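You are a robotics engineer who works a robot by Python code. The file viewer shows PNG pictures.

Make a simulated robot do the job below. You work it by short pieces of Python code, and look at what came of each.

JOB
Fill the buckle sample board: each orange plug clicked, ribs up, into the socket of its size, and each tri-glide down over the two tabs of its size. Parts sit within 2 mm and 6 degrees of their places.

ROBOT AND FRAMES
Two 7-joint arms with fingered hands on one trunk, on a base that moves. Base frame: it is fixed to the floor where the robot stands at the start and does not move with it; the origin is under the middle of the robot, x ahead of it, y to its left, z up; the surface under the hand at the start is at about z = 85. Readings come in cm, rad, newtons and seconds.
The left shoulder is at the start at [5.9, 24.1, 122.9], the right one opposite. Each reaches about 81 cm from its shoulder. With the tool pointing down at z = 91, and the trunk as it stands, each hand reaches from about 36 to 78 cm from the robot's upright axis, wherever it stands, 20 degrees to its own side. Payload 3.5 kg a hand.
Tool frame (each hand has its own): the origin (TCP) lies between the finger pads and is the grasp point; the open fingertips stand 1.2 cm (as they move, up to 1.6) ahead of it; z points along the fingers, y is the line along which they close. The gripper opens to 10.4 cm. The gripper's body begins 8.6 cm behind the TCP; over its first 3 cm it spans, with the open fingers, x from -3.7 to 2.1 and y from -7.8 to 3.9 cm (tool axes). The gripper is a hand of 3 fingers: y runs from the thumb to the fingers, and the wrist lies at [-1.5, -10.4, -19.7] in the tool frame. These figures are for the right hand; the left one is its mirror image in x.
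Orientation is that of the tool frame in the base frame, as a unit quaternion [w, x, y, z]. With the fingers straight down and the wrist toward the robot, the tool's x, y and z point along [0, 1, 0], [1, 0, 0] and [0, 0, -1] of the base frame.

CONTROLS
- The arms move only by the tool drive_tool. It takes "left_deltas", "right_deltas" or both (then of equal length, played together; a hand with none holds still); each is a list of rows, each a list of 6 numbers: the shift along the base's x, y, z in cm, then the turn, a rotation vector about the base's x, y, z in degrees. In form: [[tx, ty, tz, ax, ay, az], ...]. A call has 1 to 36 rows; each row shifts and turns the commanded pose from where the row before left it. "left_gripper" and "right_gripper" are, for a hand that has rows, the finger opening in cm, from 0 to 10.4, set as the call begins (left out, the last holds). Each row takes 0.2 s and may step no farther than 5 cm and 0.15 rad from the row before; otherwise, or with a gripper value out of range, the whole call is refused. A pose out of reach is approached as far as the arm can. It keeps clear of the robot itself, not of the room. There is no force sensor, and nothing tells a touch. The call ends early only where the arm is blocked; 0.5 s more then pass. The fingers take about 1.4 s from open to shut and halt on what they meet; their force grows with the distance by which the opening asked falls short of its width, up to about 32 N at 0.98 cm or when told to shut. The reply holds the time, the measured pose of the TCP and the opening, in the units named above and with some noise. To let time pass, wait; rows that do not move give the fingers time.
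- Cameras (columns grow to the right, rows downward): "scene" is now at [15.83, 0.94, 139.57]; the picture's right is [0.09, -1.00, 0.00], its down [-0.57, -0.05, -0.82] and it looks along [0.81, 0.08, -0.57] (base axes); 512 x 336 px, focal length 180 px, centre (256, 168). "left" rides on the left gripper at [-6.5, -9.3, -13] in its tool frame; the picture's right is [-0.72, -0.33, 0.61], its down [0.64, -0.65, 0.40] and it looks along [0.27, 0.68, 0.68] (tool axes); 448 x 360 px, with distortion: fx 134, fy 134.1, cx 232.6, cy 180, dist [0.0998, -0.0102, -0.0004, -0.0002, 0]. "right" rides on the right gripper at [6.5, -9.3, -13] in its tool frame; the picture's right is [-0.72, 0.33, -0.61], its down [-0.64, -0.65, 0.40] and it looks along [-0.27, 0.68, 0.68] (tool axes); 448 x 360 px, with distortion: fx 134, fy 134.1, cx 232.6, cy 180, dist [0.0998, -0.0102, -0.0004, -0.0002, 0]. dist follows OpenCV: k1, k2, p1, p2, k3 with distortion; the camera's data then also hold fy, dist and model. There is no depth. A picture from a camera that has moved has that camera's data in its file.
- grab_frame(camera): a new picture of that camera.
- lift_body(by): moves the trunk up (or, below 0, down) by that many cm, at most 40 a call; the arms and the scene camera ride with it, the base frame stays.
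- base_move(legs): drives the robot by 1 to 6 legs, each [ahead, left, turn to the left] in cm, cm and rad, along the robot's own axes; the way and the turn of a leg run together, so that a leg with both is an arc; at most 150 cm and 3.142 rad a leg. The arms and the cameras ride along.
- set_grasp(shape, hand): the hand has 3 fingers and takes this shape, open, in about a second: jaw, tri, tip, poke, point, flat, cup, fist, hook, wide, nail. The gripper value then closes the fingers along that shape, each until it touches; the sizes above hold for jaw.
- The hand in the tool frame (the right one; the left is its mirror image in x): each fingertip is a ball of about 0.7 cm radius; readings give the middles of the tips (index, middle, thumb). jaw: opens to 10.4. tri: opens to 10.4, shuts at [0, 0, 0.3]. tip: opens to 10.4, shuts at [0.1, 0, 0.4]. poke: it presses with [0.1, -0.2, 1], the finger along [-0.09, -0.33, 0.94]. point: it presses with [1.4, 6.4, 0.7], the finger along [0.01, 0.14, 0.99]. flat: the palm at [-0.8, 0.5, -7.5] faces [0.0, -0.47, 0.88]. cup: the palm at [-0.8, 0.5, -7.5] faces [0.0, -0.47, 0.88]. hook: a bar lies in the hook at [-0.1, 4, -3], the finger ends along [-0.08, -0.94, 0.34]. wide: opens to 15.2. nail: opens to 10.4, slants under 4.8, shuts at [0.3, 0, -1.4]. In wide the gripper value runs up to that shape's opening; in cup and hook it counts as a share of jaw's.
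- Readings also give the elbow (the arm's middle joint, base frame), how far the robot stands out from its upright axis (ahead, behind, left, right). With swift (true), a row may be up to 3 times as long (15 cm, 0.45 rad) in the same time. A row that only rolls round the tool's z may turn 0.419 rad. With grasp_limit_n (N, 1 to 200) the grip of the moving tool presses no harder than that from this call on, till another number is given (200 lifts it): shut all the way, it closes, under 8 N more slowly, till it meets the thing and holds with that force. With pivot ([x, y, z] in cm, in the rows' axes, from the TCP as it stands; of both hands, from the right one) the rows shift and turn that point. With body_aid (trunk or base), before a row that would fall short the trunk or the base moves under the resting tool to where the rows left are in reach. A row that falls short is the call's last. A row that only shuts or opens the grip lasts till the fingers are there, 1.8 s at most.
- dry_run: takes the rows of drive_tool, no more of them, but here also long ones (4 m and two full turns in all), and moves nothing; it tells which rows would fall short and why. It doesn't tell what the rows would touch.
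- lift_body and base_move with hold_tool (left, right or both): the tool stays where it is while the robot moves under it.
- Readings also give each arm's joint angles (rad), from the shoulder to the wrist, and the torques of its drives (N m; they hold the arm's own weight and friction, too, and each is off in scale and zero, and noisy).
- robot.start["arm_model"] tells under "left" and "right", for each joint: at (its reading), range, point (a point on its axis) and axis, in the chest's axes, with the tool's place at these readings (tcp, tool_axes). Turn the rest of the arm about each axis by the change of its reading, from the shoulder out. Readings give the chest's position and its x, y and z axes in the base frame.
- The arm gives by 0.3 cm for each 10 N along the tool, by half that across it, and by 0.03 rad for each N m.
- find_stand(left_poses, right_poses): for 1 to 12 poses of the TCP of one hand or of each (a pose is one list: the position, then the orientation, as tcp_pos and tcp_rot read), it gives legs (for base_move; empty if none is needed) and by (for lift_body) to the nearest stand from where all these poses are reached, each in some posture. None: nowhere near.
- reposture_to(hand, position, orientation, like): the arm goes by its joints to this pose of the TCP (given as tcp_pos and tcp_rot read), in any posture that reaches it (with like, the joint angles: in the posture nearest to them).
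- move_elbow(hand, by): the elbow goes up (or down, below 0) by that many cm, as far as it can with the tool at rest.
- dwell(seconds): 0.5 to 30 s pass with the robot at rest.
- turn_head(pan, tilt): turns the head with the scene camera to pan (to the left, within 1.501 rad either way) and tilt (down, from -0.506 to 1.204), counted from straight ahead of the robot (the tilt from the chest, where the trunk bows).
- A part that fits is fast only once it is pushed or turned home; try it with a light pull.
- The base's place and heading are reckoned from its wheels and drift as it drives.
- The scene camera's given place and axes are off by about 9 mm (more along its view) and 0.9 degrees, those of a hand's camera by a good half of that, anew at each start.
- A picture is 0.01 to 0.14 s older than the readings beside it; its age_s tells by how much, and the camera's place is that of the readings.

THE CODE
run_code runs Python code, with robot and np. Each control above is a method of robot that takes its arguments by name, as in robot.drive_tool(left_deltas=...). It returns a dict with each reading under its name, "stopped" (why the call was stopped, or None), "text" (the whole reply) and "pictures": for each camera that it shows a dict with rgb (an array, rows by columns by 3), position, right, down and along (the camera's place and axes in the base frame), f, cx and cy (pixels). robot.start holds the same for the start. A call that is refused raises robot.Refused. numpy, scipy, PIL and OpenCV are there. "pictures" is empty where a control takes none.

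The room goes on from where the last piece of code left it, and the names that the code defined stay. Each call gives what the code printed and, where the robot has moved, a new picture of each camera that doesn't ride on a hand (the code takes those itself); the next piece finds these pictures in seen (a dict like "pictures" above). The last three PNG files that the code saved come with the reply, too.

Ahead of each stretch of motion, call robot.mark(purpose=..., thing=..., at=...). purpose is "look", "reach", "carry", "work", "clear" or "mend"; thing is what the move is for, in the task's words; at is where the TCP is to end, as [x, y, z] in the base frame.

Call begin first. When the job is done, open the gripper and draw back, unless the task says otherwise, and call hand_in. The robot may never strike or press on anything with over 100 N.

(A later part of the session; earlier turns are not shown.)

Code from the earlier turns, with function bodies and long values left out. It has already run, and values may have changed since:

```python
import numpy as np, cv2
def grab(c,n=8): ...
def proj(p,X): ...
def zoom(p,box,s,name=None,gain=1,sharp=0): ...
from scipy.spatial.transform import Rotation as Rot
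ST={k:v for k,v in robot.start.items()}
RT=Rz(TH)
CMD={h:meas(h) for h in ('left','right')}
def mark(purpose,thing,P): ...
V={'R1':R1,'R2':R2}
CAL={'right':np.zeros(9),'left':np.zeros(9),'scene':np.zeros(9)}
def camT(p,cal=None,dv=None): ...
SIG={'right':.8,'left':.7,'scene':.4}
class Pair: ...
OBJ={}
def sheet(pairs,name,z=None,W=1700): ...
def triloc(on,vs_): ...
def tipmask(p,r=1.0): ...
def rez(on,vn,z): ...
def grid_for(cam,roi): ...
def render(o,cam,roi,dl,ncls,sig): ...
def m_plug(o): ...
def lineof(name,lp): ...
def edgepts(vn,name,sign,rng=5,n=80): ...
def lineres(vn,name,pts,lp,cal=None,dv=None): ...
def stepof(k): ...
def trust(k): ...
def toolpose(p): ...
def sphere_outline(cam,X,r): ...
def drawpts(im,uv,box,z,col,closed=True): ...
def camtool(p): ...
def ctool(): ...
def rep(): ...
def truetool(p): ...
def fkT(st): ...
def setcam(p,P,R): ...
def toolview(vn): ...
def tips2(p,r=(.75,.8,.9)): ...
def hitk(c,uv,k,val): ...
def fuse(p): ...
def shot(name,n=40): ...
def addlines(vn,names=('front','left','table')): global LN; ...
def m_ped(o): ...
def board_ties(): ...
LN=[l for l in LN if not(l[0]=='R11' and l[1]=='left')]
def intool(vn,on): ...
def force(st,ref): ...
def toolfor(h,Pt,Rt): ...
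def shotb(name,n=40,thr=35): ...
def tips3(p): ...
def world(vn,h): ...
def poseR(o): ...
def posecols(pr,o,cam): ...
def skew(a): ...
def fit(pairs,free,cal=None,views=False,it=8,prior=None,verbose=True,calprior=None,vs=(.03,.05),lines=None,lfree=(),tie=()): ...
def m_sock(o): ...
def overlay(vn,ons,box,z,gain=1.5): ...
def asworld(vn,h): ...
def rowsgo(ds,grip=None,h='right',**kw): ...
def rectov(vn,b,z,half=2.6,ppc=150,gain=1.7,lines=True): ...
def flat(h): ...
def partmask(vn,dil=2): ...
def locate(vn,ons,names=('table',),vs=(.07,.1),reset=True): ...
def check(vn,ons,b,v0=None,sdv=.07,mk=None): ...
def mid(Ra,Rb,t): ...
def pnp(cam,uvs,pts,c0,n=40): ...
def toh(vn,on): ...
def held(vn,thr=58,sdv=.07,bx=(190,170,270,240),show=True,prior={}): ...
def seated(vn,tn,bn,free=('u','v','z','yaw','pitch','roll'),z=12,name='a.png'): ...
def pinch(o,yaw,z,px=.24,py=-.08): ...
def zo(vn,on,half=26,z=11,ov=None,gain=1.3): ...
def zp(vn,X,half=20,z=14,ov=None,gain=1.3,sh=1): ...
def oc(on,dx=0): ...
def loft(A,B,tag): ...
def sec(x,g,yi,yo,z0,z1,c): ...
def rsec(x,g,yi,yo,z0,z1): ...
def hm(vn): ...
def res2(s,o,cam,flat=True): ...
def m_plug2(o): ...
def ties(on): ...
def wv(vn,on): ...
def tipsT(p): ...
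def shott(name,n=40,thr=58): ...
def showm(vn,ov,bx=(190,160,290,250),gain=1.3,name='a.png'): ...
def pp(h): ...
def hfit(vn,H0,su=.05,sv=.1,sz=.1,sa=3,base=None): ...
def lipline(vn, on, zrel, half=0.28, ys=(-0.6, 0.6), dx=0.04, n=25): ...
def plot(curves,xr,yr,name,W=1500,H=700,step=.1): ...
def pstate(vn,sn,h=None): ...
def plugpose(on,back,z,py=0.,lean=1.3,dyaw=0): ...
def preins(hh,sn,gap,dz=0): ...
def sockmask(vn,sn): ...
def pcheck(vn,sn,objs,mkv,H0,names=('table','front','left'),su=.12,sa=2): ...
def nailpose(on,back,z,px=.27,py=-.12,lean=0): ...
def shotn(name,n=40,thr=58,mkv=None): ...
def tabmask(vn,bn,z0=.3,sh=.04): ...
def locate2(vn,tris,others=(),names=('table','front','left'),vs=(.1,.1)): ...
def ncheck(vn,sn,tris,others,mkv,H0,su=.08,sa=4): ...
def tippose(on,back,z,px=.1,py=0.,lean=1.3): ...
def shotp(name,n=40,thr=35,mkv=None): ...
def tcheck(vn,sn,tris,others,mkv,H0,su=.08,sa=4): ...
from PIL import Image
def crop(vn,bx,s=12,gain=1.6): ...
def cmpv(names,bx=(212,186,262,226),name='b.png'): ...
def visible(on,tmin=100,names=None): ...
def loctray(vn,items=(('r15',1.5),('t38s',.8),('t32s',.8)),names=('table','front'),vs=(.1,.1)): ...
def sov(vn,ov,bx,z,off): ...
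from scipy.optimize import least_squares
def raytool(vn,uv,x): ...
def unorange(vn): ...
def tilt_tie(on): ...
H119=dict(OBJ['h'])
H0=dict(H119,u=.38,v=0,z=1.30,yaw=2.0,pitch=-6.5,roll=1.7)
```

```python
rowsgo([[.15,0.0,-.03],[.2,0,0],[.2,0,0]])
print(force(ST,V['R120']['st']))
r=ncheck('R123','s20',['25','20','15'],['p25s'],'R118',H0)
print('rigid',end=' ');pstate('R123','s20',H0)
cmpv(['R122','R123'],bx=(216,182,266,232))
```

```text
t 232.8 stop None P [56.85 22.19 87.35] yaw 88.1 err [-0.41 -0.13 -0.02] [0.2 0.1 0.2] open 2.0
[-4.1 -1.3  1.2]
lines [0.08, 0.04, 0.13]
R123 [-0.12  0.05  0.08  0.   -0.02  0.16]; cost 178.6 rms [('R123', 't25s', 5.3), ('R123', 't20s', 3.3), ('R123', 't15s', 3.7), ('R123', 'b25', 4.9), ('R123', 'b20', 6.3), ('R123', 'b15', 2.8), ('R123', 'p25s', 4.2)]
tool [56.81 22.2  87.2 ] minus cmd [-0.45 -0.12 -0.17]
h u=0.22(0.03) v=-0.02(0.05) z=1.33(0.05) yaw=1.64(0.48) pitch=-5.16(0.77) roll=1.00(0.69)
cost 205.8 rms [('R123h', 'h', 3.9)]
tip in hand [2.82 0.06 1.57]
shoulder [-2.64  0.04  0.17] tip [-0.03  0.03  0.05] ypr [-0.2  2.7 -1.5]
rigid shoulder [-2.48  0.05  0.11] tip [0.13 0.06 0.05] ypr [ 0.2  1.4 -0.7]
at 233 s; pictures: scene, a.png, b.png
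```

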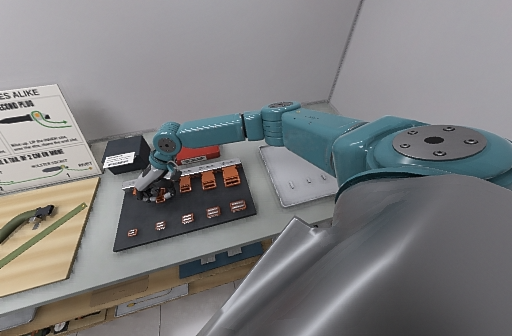

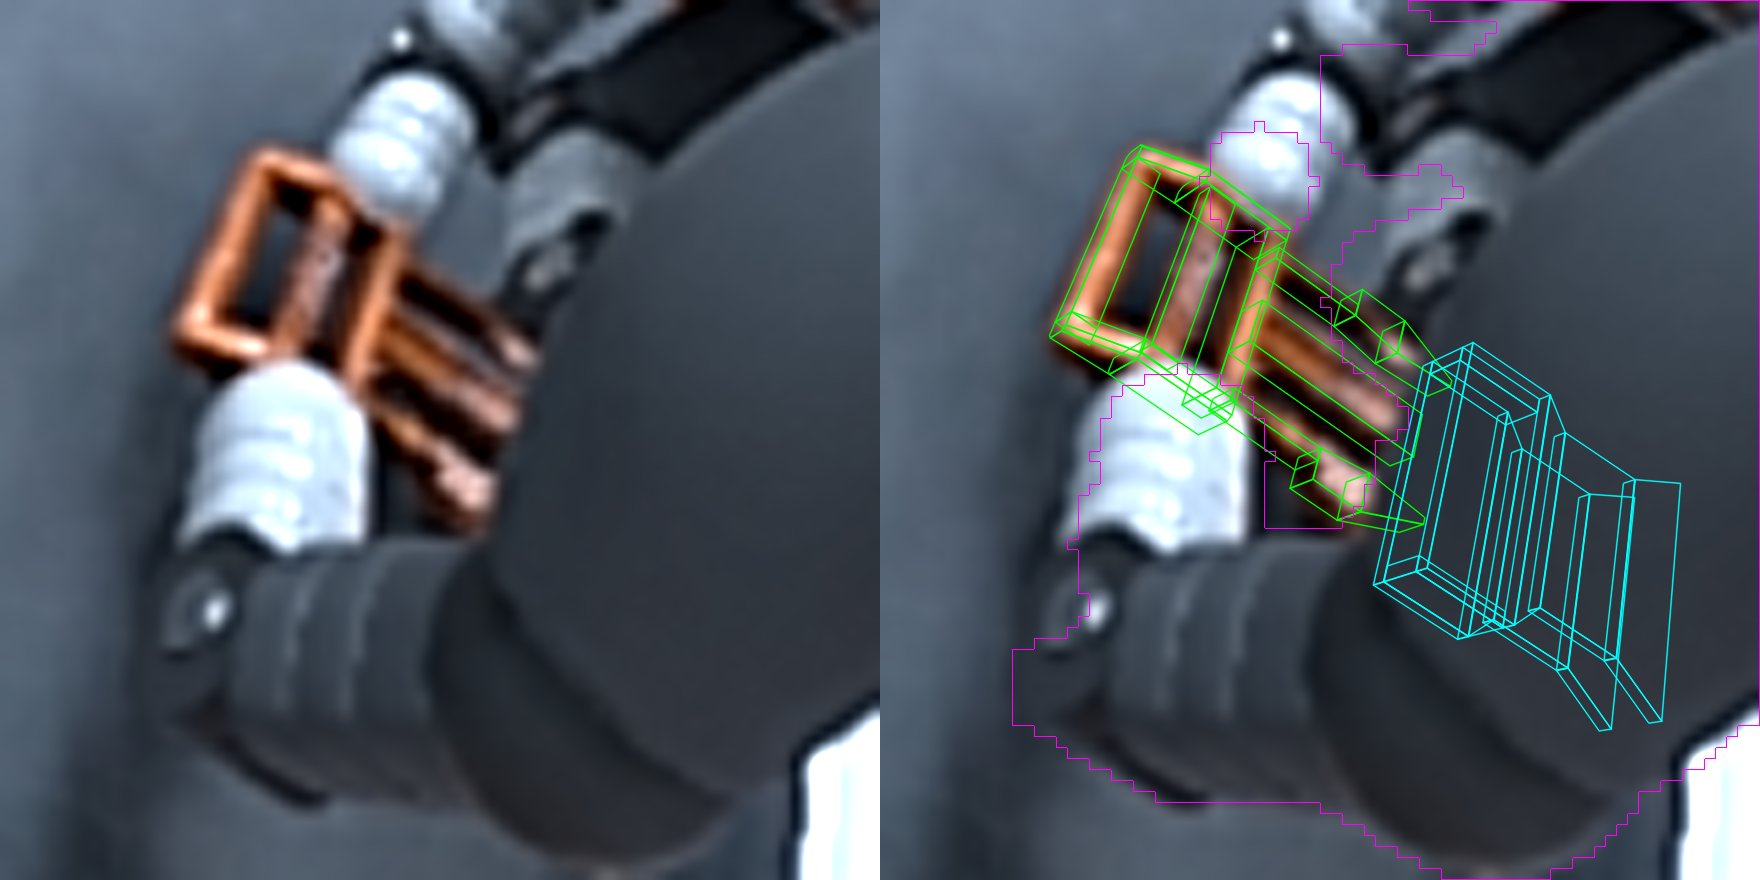

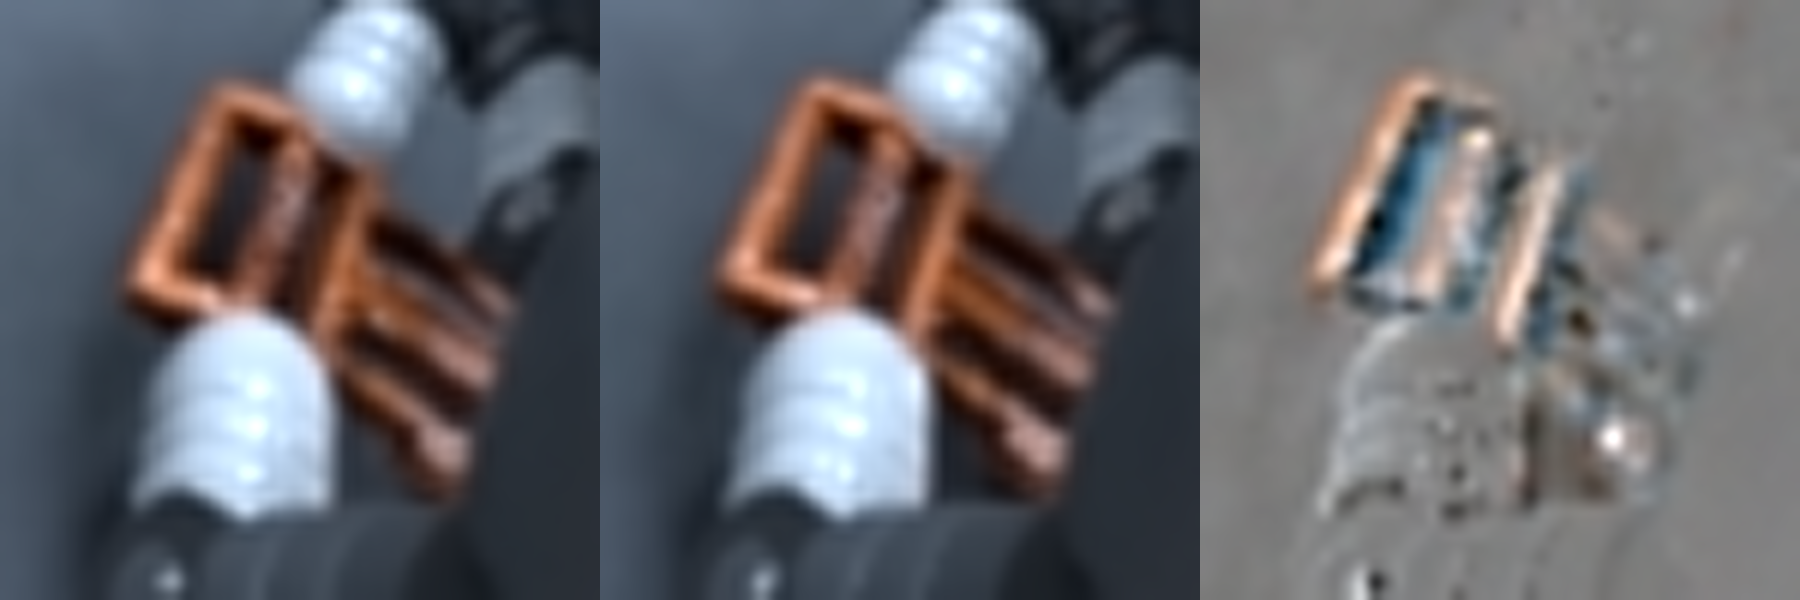

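```python
ps=grab('scene',40);V['S123']=ps;ps['dv']=np.zeros(6)
uv=proj(camT(ps),np.array([58.5,22.2,88.3]));x,y=int(uv[0]),int(uv[1]);print(uv,np.round(camT(ps)['position'],1))
Image.fromarray(zoom(ps,(x-30,y-24,x+40,y+24),20,None,1.4,1)).save('a.png')
PL=np.array(ST['left_tcp_pos']);RL=Rot.from_quat(np.roll(ST['left_tcp_rot'],-1)).as_matrix()
print('left',np.round(CMD['left'][0],1) if 'left' in CMD else None,np.round(RT.T@RL,2),ST['left_joint angles'],ST['left_elbow'],ST['left_shape'],ST['left_opening'],ST['chest position'],ST['head pan, tilt'])
print(CAL)
pl=grab('left',8);Image.fromarray(zoom(pl,(0,0,448,360),2,None,1.1)).save('b.png')
```

```text
[157.53048626 191.08422711] [ 21.6   0.9 136.9]
left [ 35.4  43.8 107.3] [[-0.54  0.84  0.  ]
 [ 0.84  0.54  0.  ]
 [ 0.    0.   -1.  ]] [0.904, 0.632, -0.421, 2.251, 0.714, -2.009, 0.766] [-7.57, 48.21, 107.39] jaw 10.36 [10.45, 5.76, 123.08] [-0.85, 0.899]
{'right': array([-0.43531303, -0.0956274 ,  0.09779546, -0.1974482 , -0.0024096 ,
        0.29391912, -0.01711495,  0.05619453, -0.09365947]), 'left': array([0., 0., 0., 0., 0., 0., 0., 0., 0.]), 'scene': array([0., 0., 0., 0., 0., 0., 0., 0., 0.])}
at 233 s; pictures: a.png, b.png
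```

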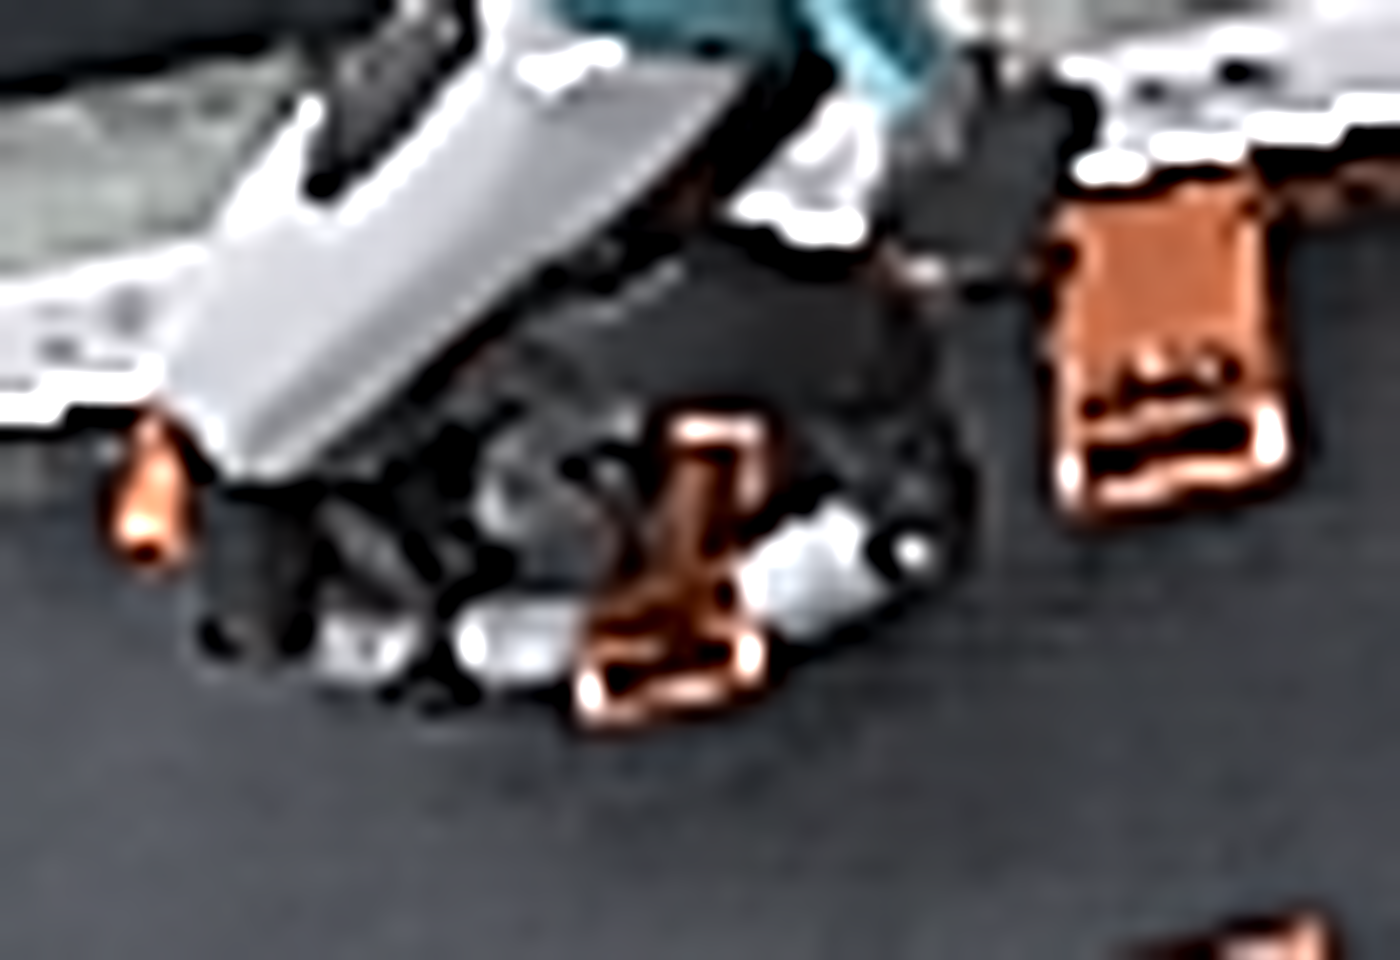

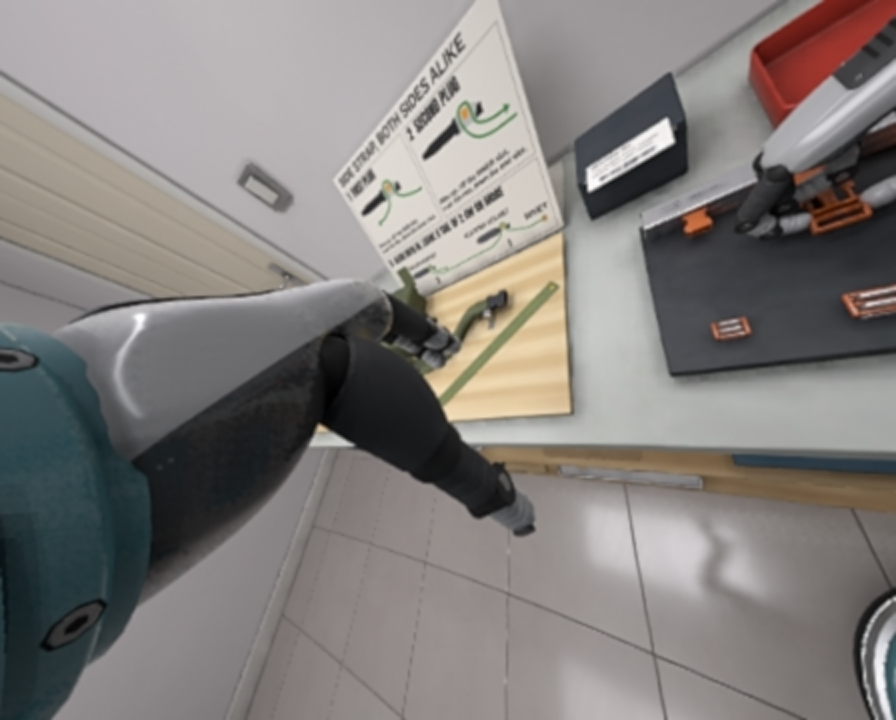

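```python
pl=grab('left',60);V['L123']=pl;pl['dv']=np.zeros(6)
cam=camT(pl);X=np.array([59.84,22.17,88.31]);print(np.round(cam['position'],1),proj(cam,X),[np.round(proj(cam,X+d)-proj(cam,X),2) for d in np.eye(3)])
Image.fromarray(zoom(pl,(385,70,448,130),18,None,1.6,1)).save('a.png')
```

```text
[ 31.   33.3 120.4] [405.69033554  97.76902973] [array([-2.12, -3.54]), array([-9.17,  3.4 ]), array([ 1.38, -4.58])]
at 233 s; pictures: a.png
```

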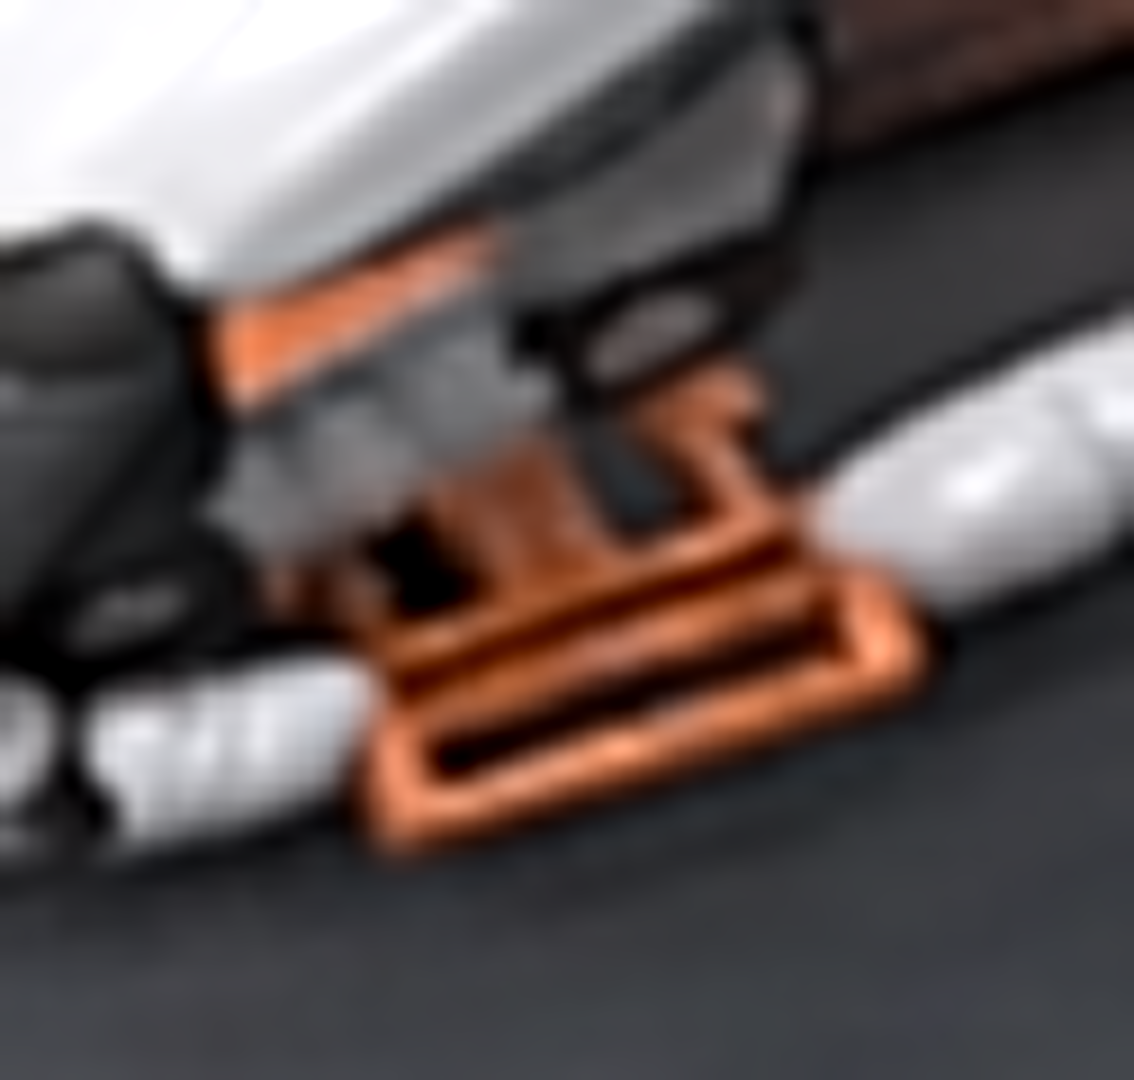

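```python
pl=V['L123'];pl['mask']=np.zeros(pl['img'].shape[:2],bool)
Image.fromarray(overlay('L123',[('t15s',(0,255,0)),('t20s',(0,255,0)),('s15',(0,255,255)),('s20',(0,255,255)),(asworld('R123',OBJ['h']),(0,255,0))],(320,70,448,200),10,1.5)).save('a.png')
```

```text
at 233 s; pictures: a.png
```

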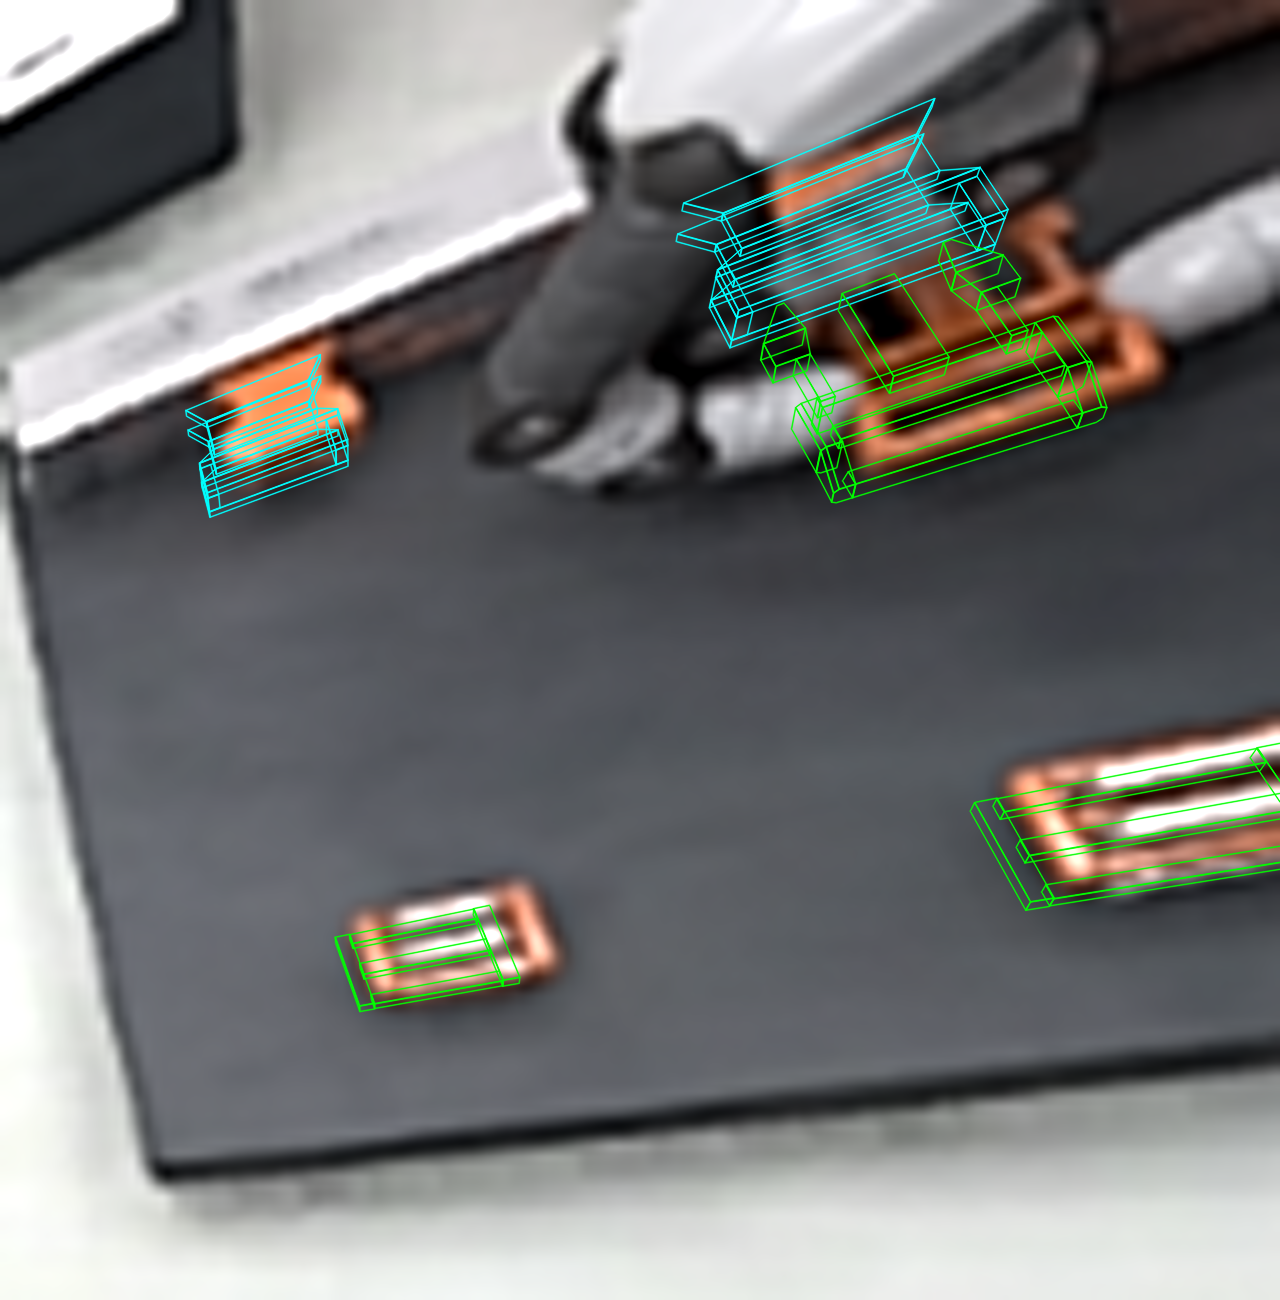

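```python
def cen(on,dx=0,dz=0):
    o=OBJ[on];return np.array([o['u']+dx,o['v'],o['z']+dz])
P0=[cen('t15s'),cen('s15',1,.4),cen('t20s')];off=[np.array([2.7,-2.0]),np.array([2.2,-3.0]),np.array([3.6,-2.6])]
pl['dv']=np.zeros(6);uv0=[proj(camT(pl),X) for X in P0]
f=lambda d:np.r_[np.concatenate([proj(camT(pl,dv=d),X)-u-o for X,u,o in zip(P0,uv0,off)])/.5,d[:3]/.5,d[3:]/.5]
pl['dv']=least_squares(f,np.zeros(6)).x;print(np.round(pl['dv'],2))
I=pl['img'];pl['mask'][:,444:]=True
for it in range(2):
    addlines('L123',('table','front','left'))
    prs=[Pair('L123','t%ss'%n,mask=tabmask('L123','b'+n),w=1.5) for n in ['15','20']]+[Pair('L123','b'+n,mask=partmask('L123'),w=.6) for n in ['15','20']]+[Pair('L123','s15',pad=4,w=1.5)]
    fit(prs,{},views=['L123'],vs=(.5,.5),it=8,lines=[l for l in LN if l[0]=='L123'])
Image.fromarray(overlay('L123',[('t15s',(0,255,0)),('t20s',(0,255,0)),('s15',(0,255,255)),('s20',(0,255,255)),(asworld('R123',OBJ['h']),(0,255,0))],(330,75,448,180),13,1.5)).save('a.png')
```

```text
[-0.23  0.16  0.12 -0.41 -0.04  0.07]
L123 table 56 54 [ 0.2  -0.25 -1.06] 0.07
L123 front 27 27 [ 0.05 -0.09 -1.73] 0.04
L123 left 19 19 [ 0.04 -0.08 -0.28] 0.04
lines [0.23, 0.47, 0.14]
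L123 [-0.69 -1.09  0.44 -1.56  0.75  0.9 ]; cost 207.8 rms [('L123', 't15s', 3.9), ('L123', 't20s', 4.7), ('L123', 'b15', 0.6), ('L123', 'b20', 0.8), ('L123', 's15', 4.8)]
L123 table 56 55 [ 0.06 -0.26  0.13] 0.07
L123 front 27 27 [ 0.04 -0.07 -0.47] 0.04
L123 left 19 19 [ 0.02  0.   -0.14] 0.05
lines [0.24, 0.58, 0.16]
L123 [-0.48 -0.78  0.46 -1.18  0.51  0.68]; cost 227.4 rms [('L123', 't15s', 4.1), ('L123', 't20s', 4.6), ('L123', 'b15', 0.6), ('L123', 'b20', 0.8), ('L123', 's15', 4.8)]
at 233 s; pictures: a.png
```

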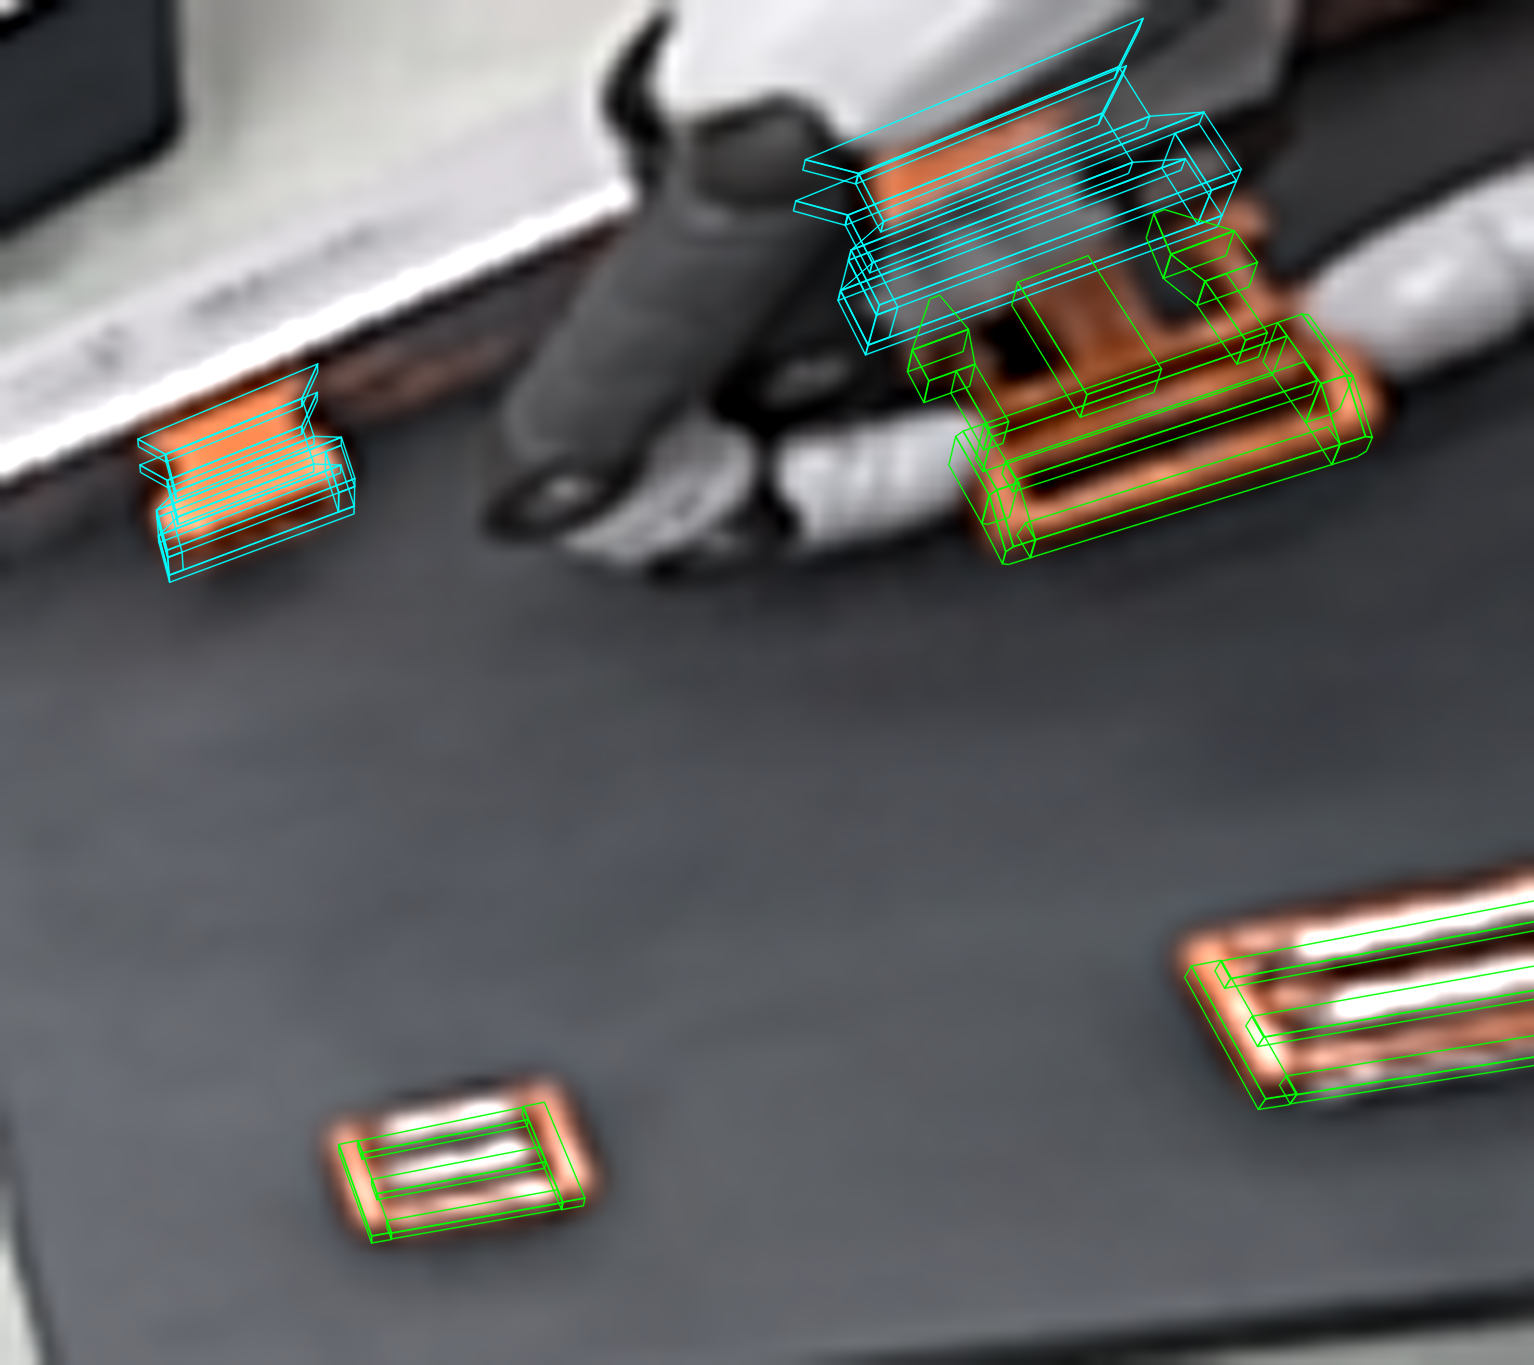

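```python
print(SIG)
def polymask(pts,bx,z,shape=(360,448)):
    m=np.zeros((shape[0]*4,shape[1]*4),np.uint8);q=(np.array(pts,float)/z+[bx[0],bx[1]])*4
    cv2.fillPoly(m,[np.round(q).astype(np.int32)],255);return cv2.resize(m,shape[::-1],interpolation=cv2.INTER_AREA)>100
bL=(385,70)
occ=polymask([(0,0),(1134,0),(1134,200),(800,290),(700,350),(560,440),(420,520),(250,600),(380,650),(360,760),(300,860),(0,900)],bL,18)|polymask([(800,500),(1134,280),(1134,600),(960,620),(880,560)],bL,18)
occ_s=~polymask([(205,300),(500,215),(510,270),(235,425)],bL,18)
out=[]
dv0=least_squares(f,np.zeros(6)).x
Hs=dict(OBJ['h'])
for sg in [.6,.8,1.0,1.2]:
    SIG['left']=sg;pl['dv']=dv0.copy()
    prs=[Pair('L123','t%ss'%n,mask=tabmask('L123','b'+n,sh=0),w=2) for n in ['15','20']]+[Pair('L123','s15',pad=4,w=2)]
    c=fit(prs,{},views=['L123'],vs=(.5,.5),it=10,verbose=False)
    OBJ['tmp']=asworld('R123',Hs);OBJ['tmp']['z']+=.15;OBJ['tmp']['v']-=.1;OBJ['tmp']['u']-=.05
    p2=[Pair('L123','tmp',mask=occ,w=2.5),Pair('R123','tmp',mask=sockmask('R123','s20'),w=2.5)]
    c2=fit(p2,{'tmp':['u','v','z','yaw','pitch','roll']},it=10,verbose=False)
    o=OBJ['tmp'];s=OBJ['s20'];t=np.array([o[k] for k in 'uvz'])+poseR(o)[:,0]*o['Lp']-[s['u'],s['v'],s['z']]
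    print(sg,round(c),[round(p.rms,1) for p in prs],np.round(pl['dv'],2),round(c2),[round(p.rms,1) for p in p2],'tip',np.round(t,2),{k:round(float(o[k]),2) for k in ['u','v','z','yaw','pitch','roll']})
    out.append((c+c2,sg,pl['dv'].copy(),dict(o)))
out.sort(key=lambda x:x[0]);_,SIG['left'],pl['dv'],OBJ['tmp']=out[0]
sheet(prs+p2,'a.png',z=11)
```

```text
{'right': 0.8, 'left': 0.7, 'scene': 0.4}
0.6 186 [np.float64(3.3), np.float64(2.7), np.float64(4.7)] [-0.35 -0.02  0.44 -0.41  0.4   0.29] 420 [np.float64(3.9), np.float64(3.9)] tip [-0.06 -0.06  0.19] {'u': 57.17, 'v': 22.15, 'z': 88.59, 'yaw': -0.93, 'pitch': 1.84, 'roll': -2.96}
0.8 171 [np.float64(3.1), np.float64(2.4), np.float64(4.6)] [-0.32  0.08  0.45 -0.3   0.37  0.21] 397 [np.float64(3.7), np.float64(3.9)] tip [-0.06 -0.06  0.2 ] {'u': 57.17, 'v': 22.15, 'z': 88.59, 'yaw': -0.92, 'pitch': 1.67, 'roll': -2.9}
1.0 157 [np.float64(2.9), np.float64(2.2), np.float64(4.4)] [-0.37  0.1   0.44 -0.28  0.41  0.22] 387 [np.float64(3.6), np.float64(3.9)] tip [-0.06 -0.07  0.21] {'u': 57.17, 'v': 22.14, 'z': 88.6, 'yaw': -0.93, 'pitch': 1.6, 'roll': -2.88}
1.2 145 [np.float64(2.7), np.float64(2.1), np.float64(4.3)] [-0.33  0.19  0.39 -0.15  0.31  0.15] 384 [np.float64(3.6), np.float64(3.9)] tip [-0.06 -0.09  0.23] {'u': 57.17, 'v': 22.14, 'z': 88.61, 'yaw': -1.12, 'pitch': 1.51, 'roll': -3.11}
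at 233 s; pictures: a.png
```

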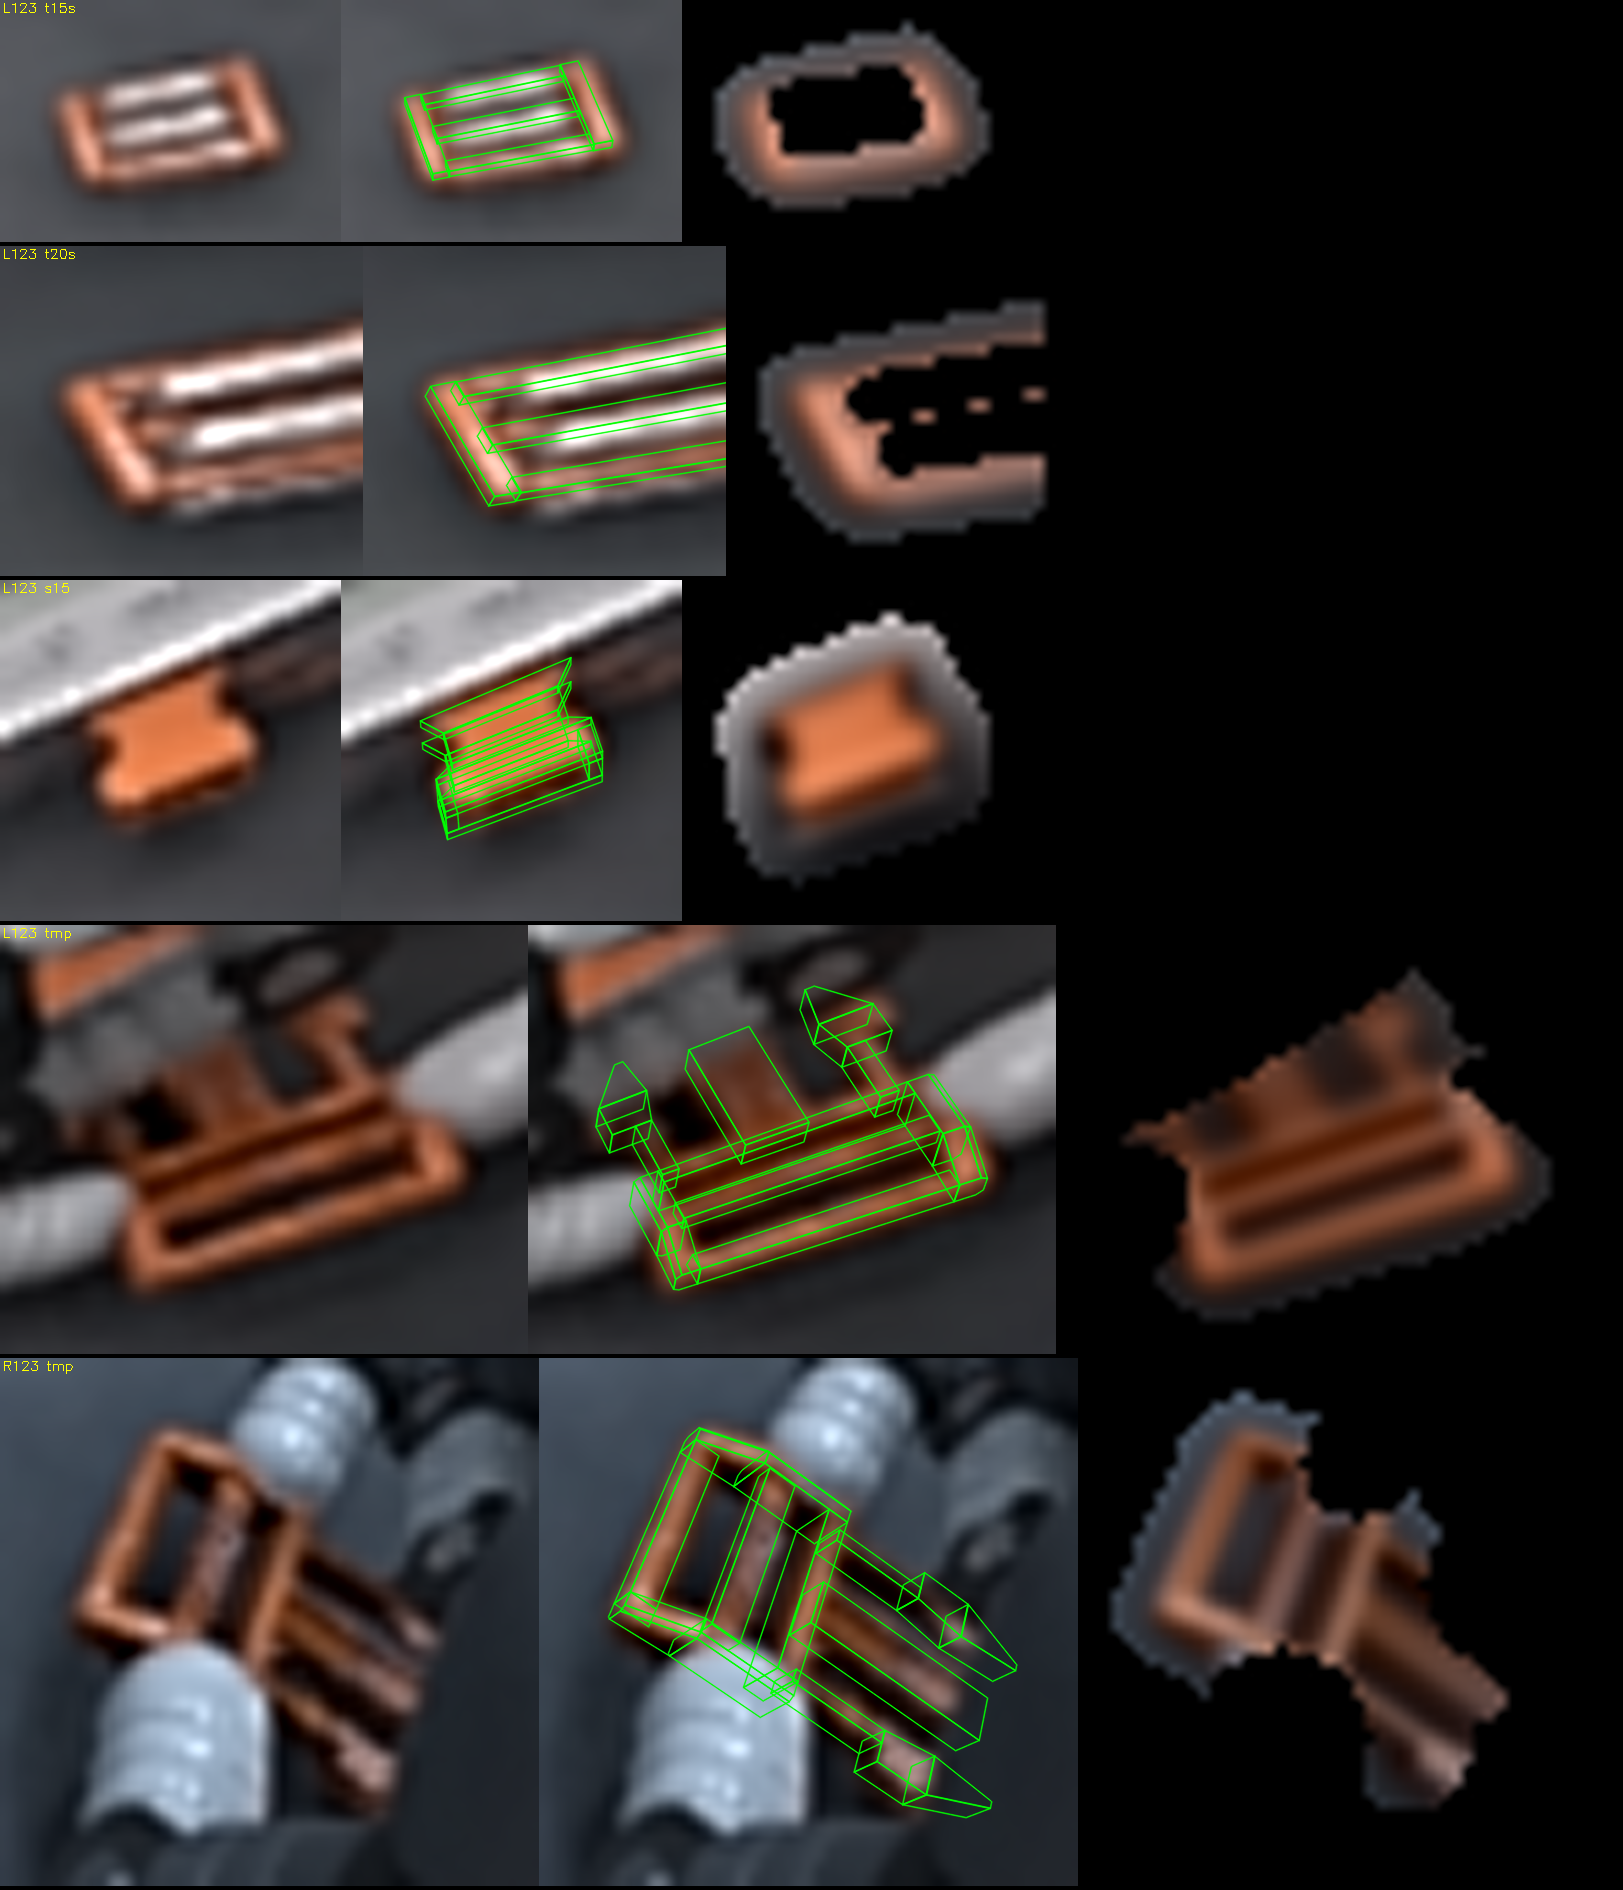

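```python
SIG['left']=1.0;pl['dv']=[o for o in out if o[1]==1.0][0][2].copy();DVL=pl['dv'].copy()
def twocam(n,sn,h,occ):
    q=grab('left',50);V['L%d'%n]=q;q['mask']=np.zeros(q['img'].shape[:2],bool);q['mask'][:,444:]=True
    for k in ['position','right','down','along']: q[k]=V['L123'][k]
    q['dv']=DVL.copy();vn='R%d'%n;ln='L%d'%n
    prs=[Pair(ln,'t%ss'%k,mask=tabmask(ln,'b'+k,sh=0),w=2) for k in ['15','20']]+([Pair(ln,'s15',pad=4,w=2)] if sn!='s15' else [])
    q['dv0']=q['dv'].copy()
    OBJ['tmp']=asworld(vn,h);OBJ['tmp']['z']+=.1;OBJ['tmp']['v']-=.06;OBJ['tmp']['u']-=.04
    p2=[Pair(ln,'tmp',mask=occ,w=2.5),Pair(vn,'tmp',mask=sockmask(vn,sn),w=2.5)]
    c2=fit(p2,{'tmp':['u','v','z','yaw','pitch','roll']},it=10,verbose=False)
    o=OBJ['tmp'];s=OBJ[sn];t=np.array([o[k] for k in 'uvz'])+poseR(o)[:,0]*o['Lp']-[s['u'],s['v'],s['z']]
    print('two cams',[round(p.rms,1) for p in p2],'tip',np.round(t,2),{k:round(float(o[k]),2) for k in ['u','v','z','yaw','pitch','roll']})
    d=(q['img']-V['L123']['img'])[120:200,330:444];print('left still?',round(float(np.abs(d).mean()),2))
    sheet(p2[:1],'c.png',z=11);return t
rowsgo([[-.27,0,-.03,.5,0,0],[-.15,.03,-.17,1.0,0,0]])
print(force(ST,V['R120']['st']))
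r=ncheck('R124','s20',['25','20','15'],['p25s'],'R118',H0)
twocam(124,'s20',OBJ['h'],occ)
cmpv(['R122','R124'],bx=(216,182,266,232))
```

```text
t 233.4 stop None P [56.76 22.2  86.92] yaw 87.7 err [-0.08 -0.15 -0.25] [ 0.  -0.  -0.2] open 2.0
[-0.  -0.8  0.8]
lines [0.08, 0.04, 0.15]
R124 [-0.06 -0.01  0.04  0.01 -0.1   0.18]; cost 168.0 rms [('R124', 't25s', 4.5), ('R124', 't20s', 3.4), ('R124', 't15s', 4.0), ('R124', 'b25', 6.9), ('R124', 'b20', 6.3), ('R124', 'b15', 2.9), ('R124', 'p25s', 4.9)]
tool [56.67 22.23 86.94] minus cmd [-0.17 -0.12 -0.22]
h u=0.34(0.03) v=0.04(0.05) z=1.31(0.06) yaw=1.99(0.48) pitch=-6.59(0.80) roll=1.43(0.74)
cost 159.9 rms [('R124h', 'h', 3.5)]
tip in hand [2.94 0.13 1.61]
shoulder [-2.66  0.1  -0.13] tip [-0.04  0.09 -0.19] ypr [-0.1  1.3  0.4]
two cams [np.float64(3.8), np.float64(3.6)] tip [-0.14 -0.11  0.06] {'u': 57.09, 'v': 22.09, 'z': 88.41, 'yaw': -0.68, 'pitch': 0.89, 'roll': -2.35}
left still? 1.55
at 233 s; pictures: scene, a.png, c.png, b.png
```

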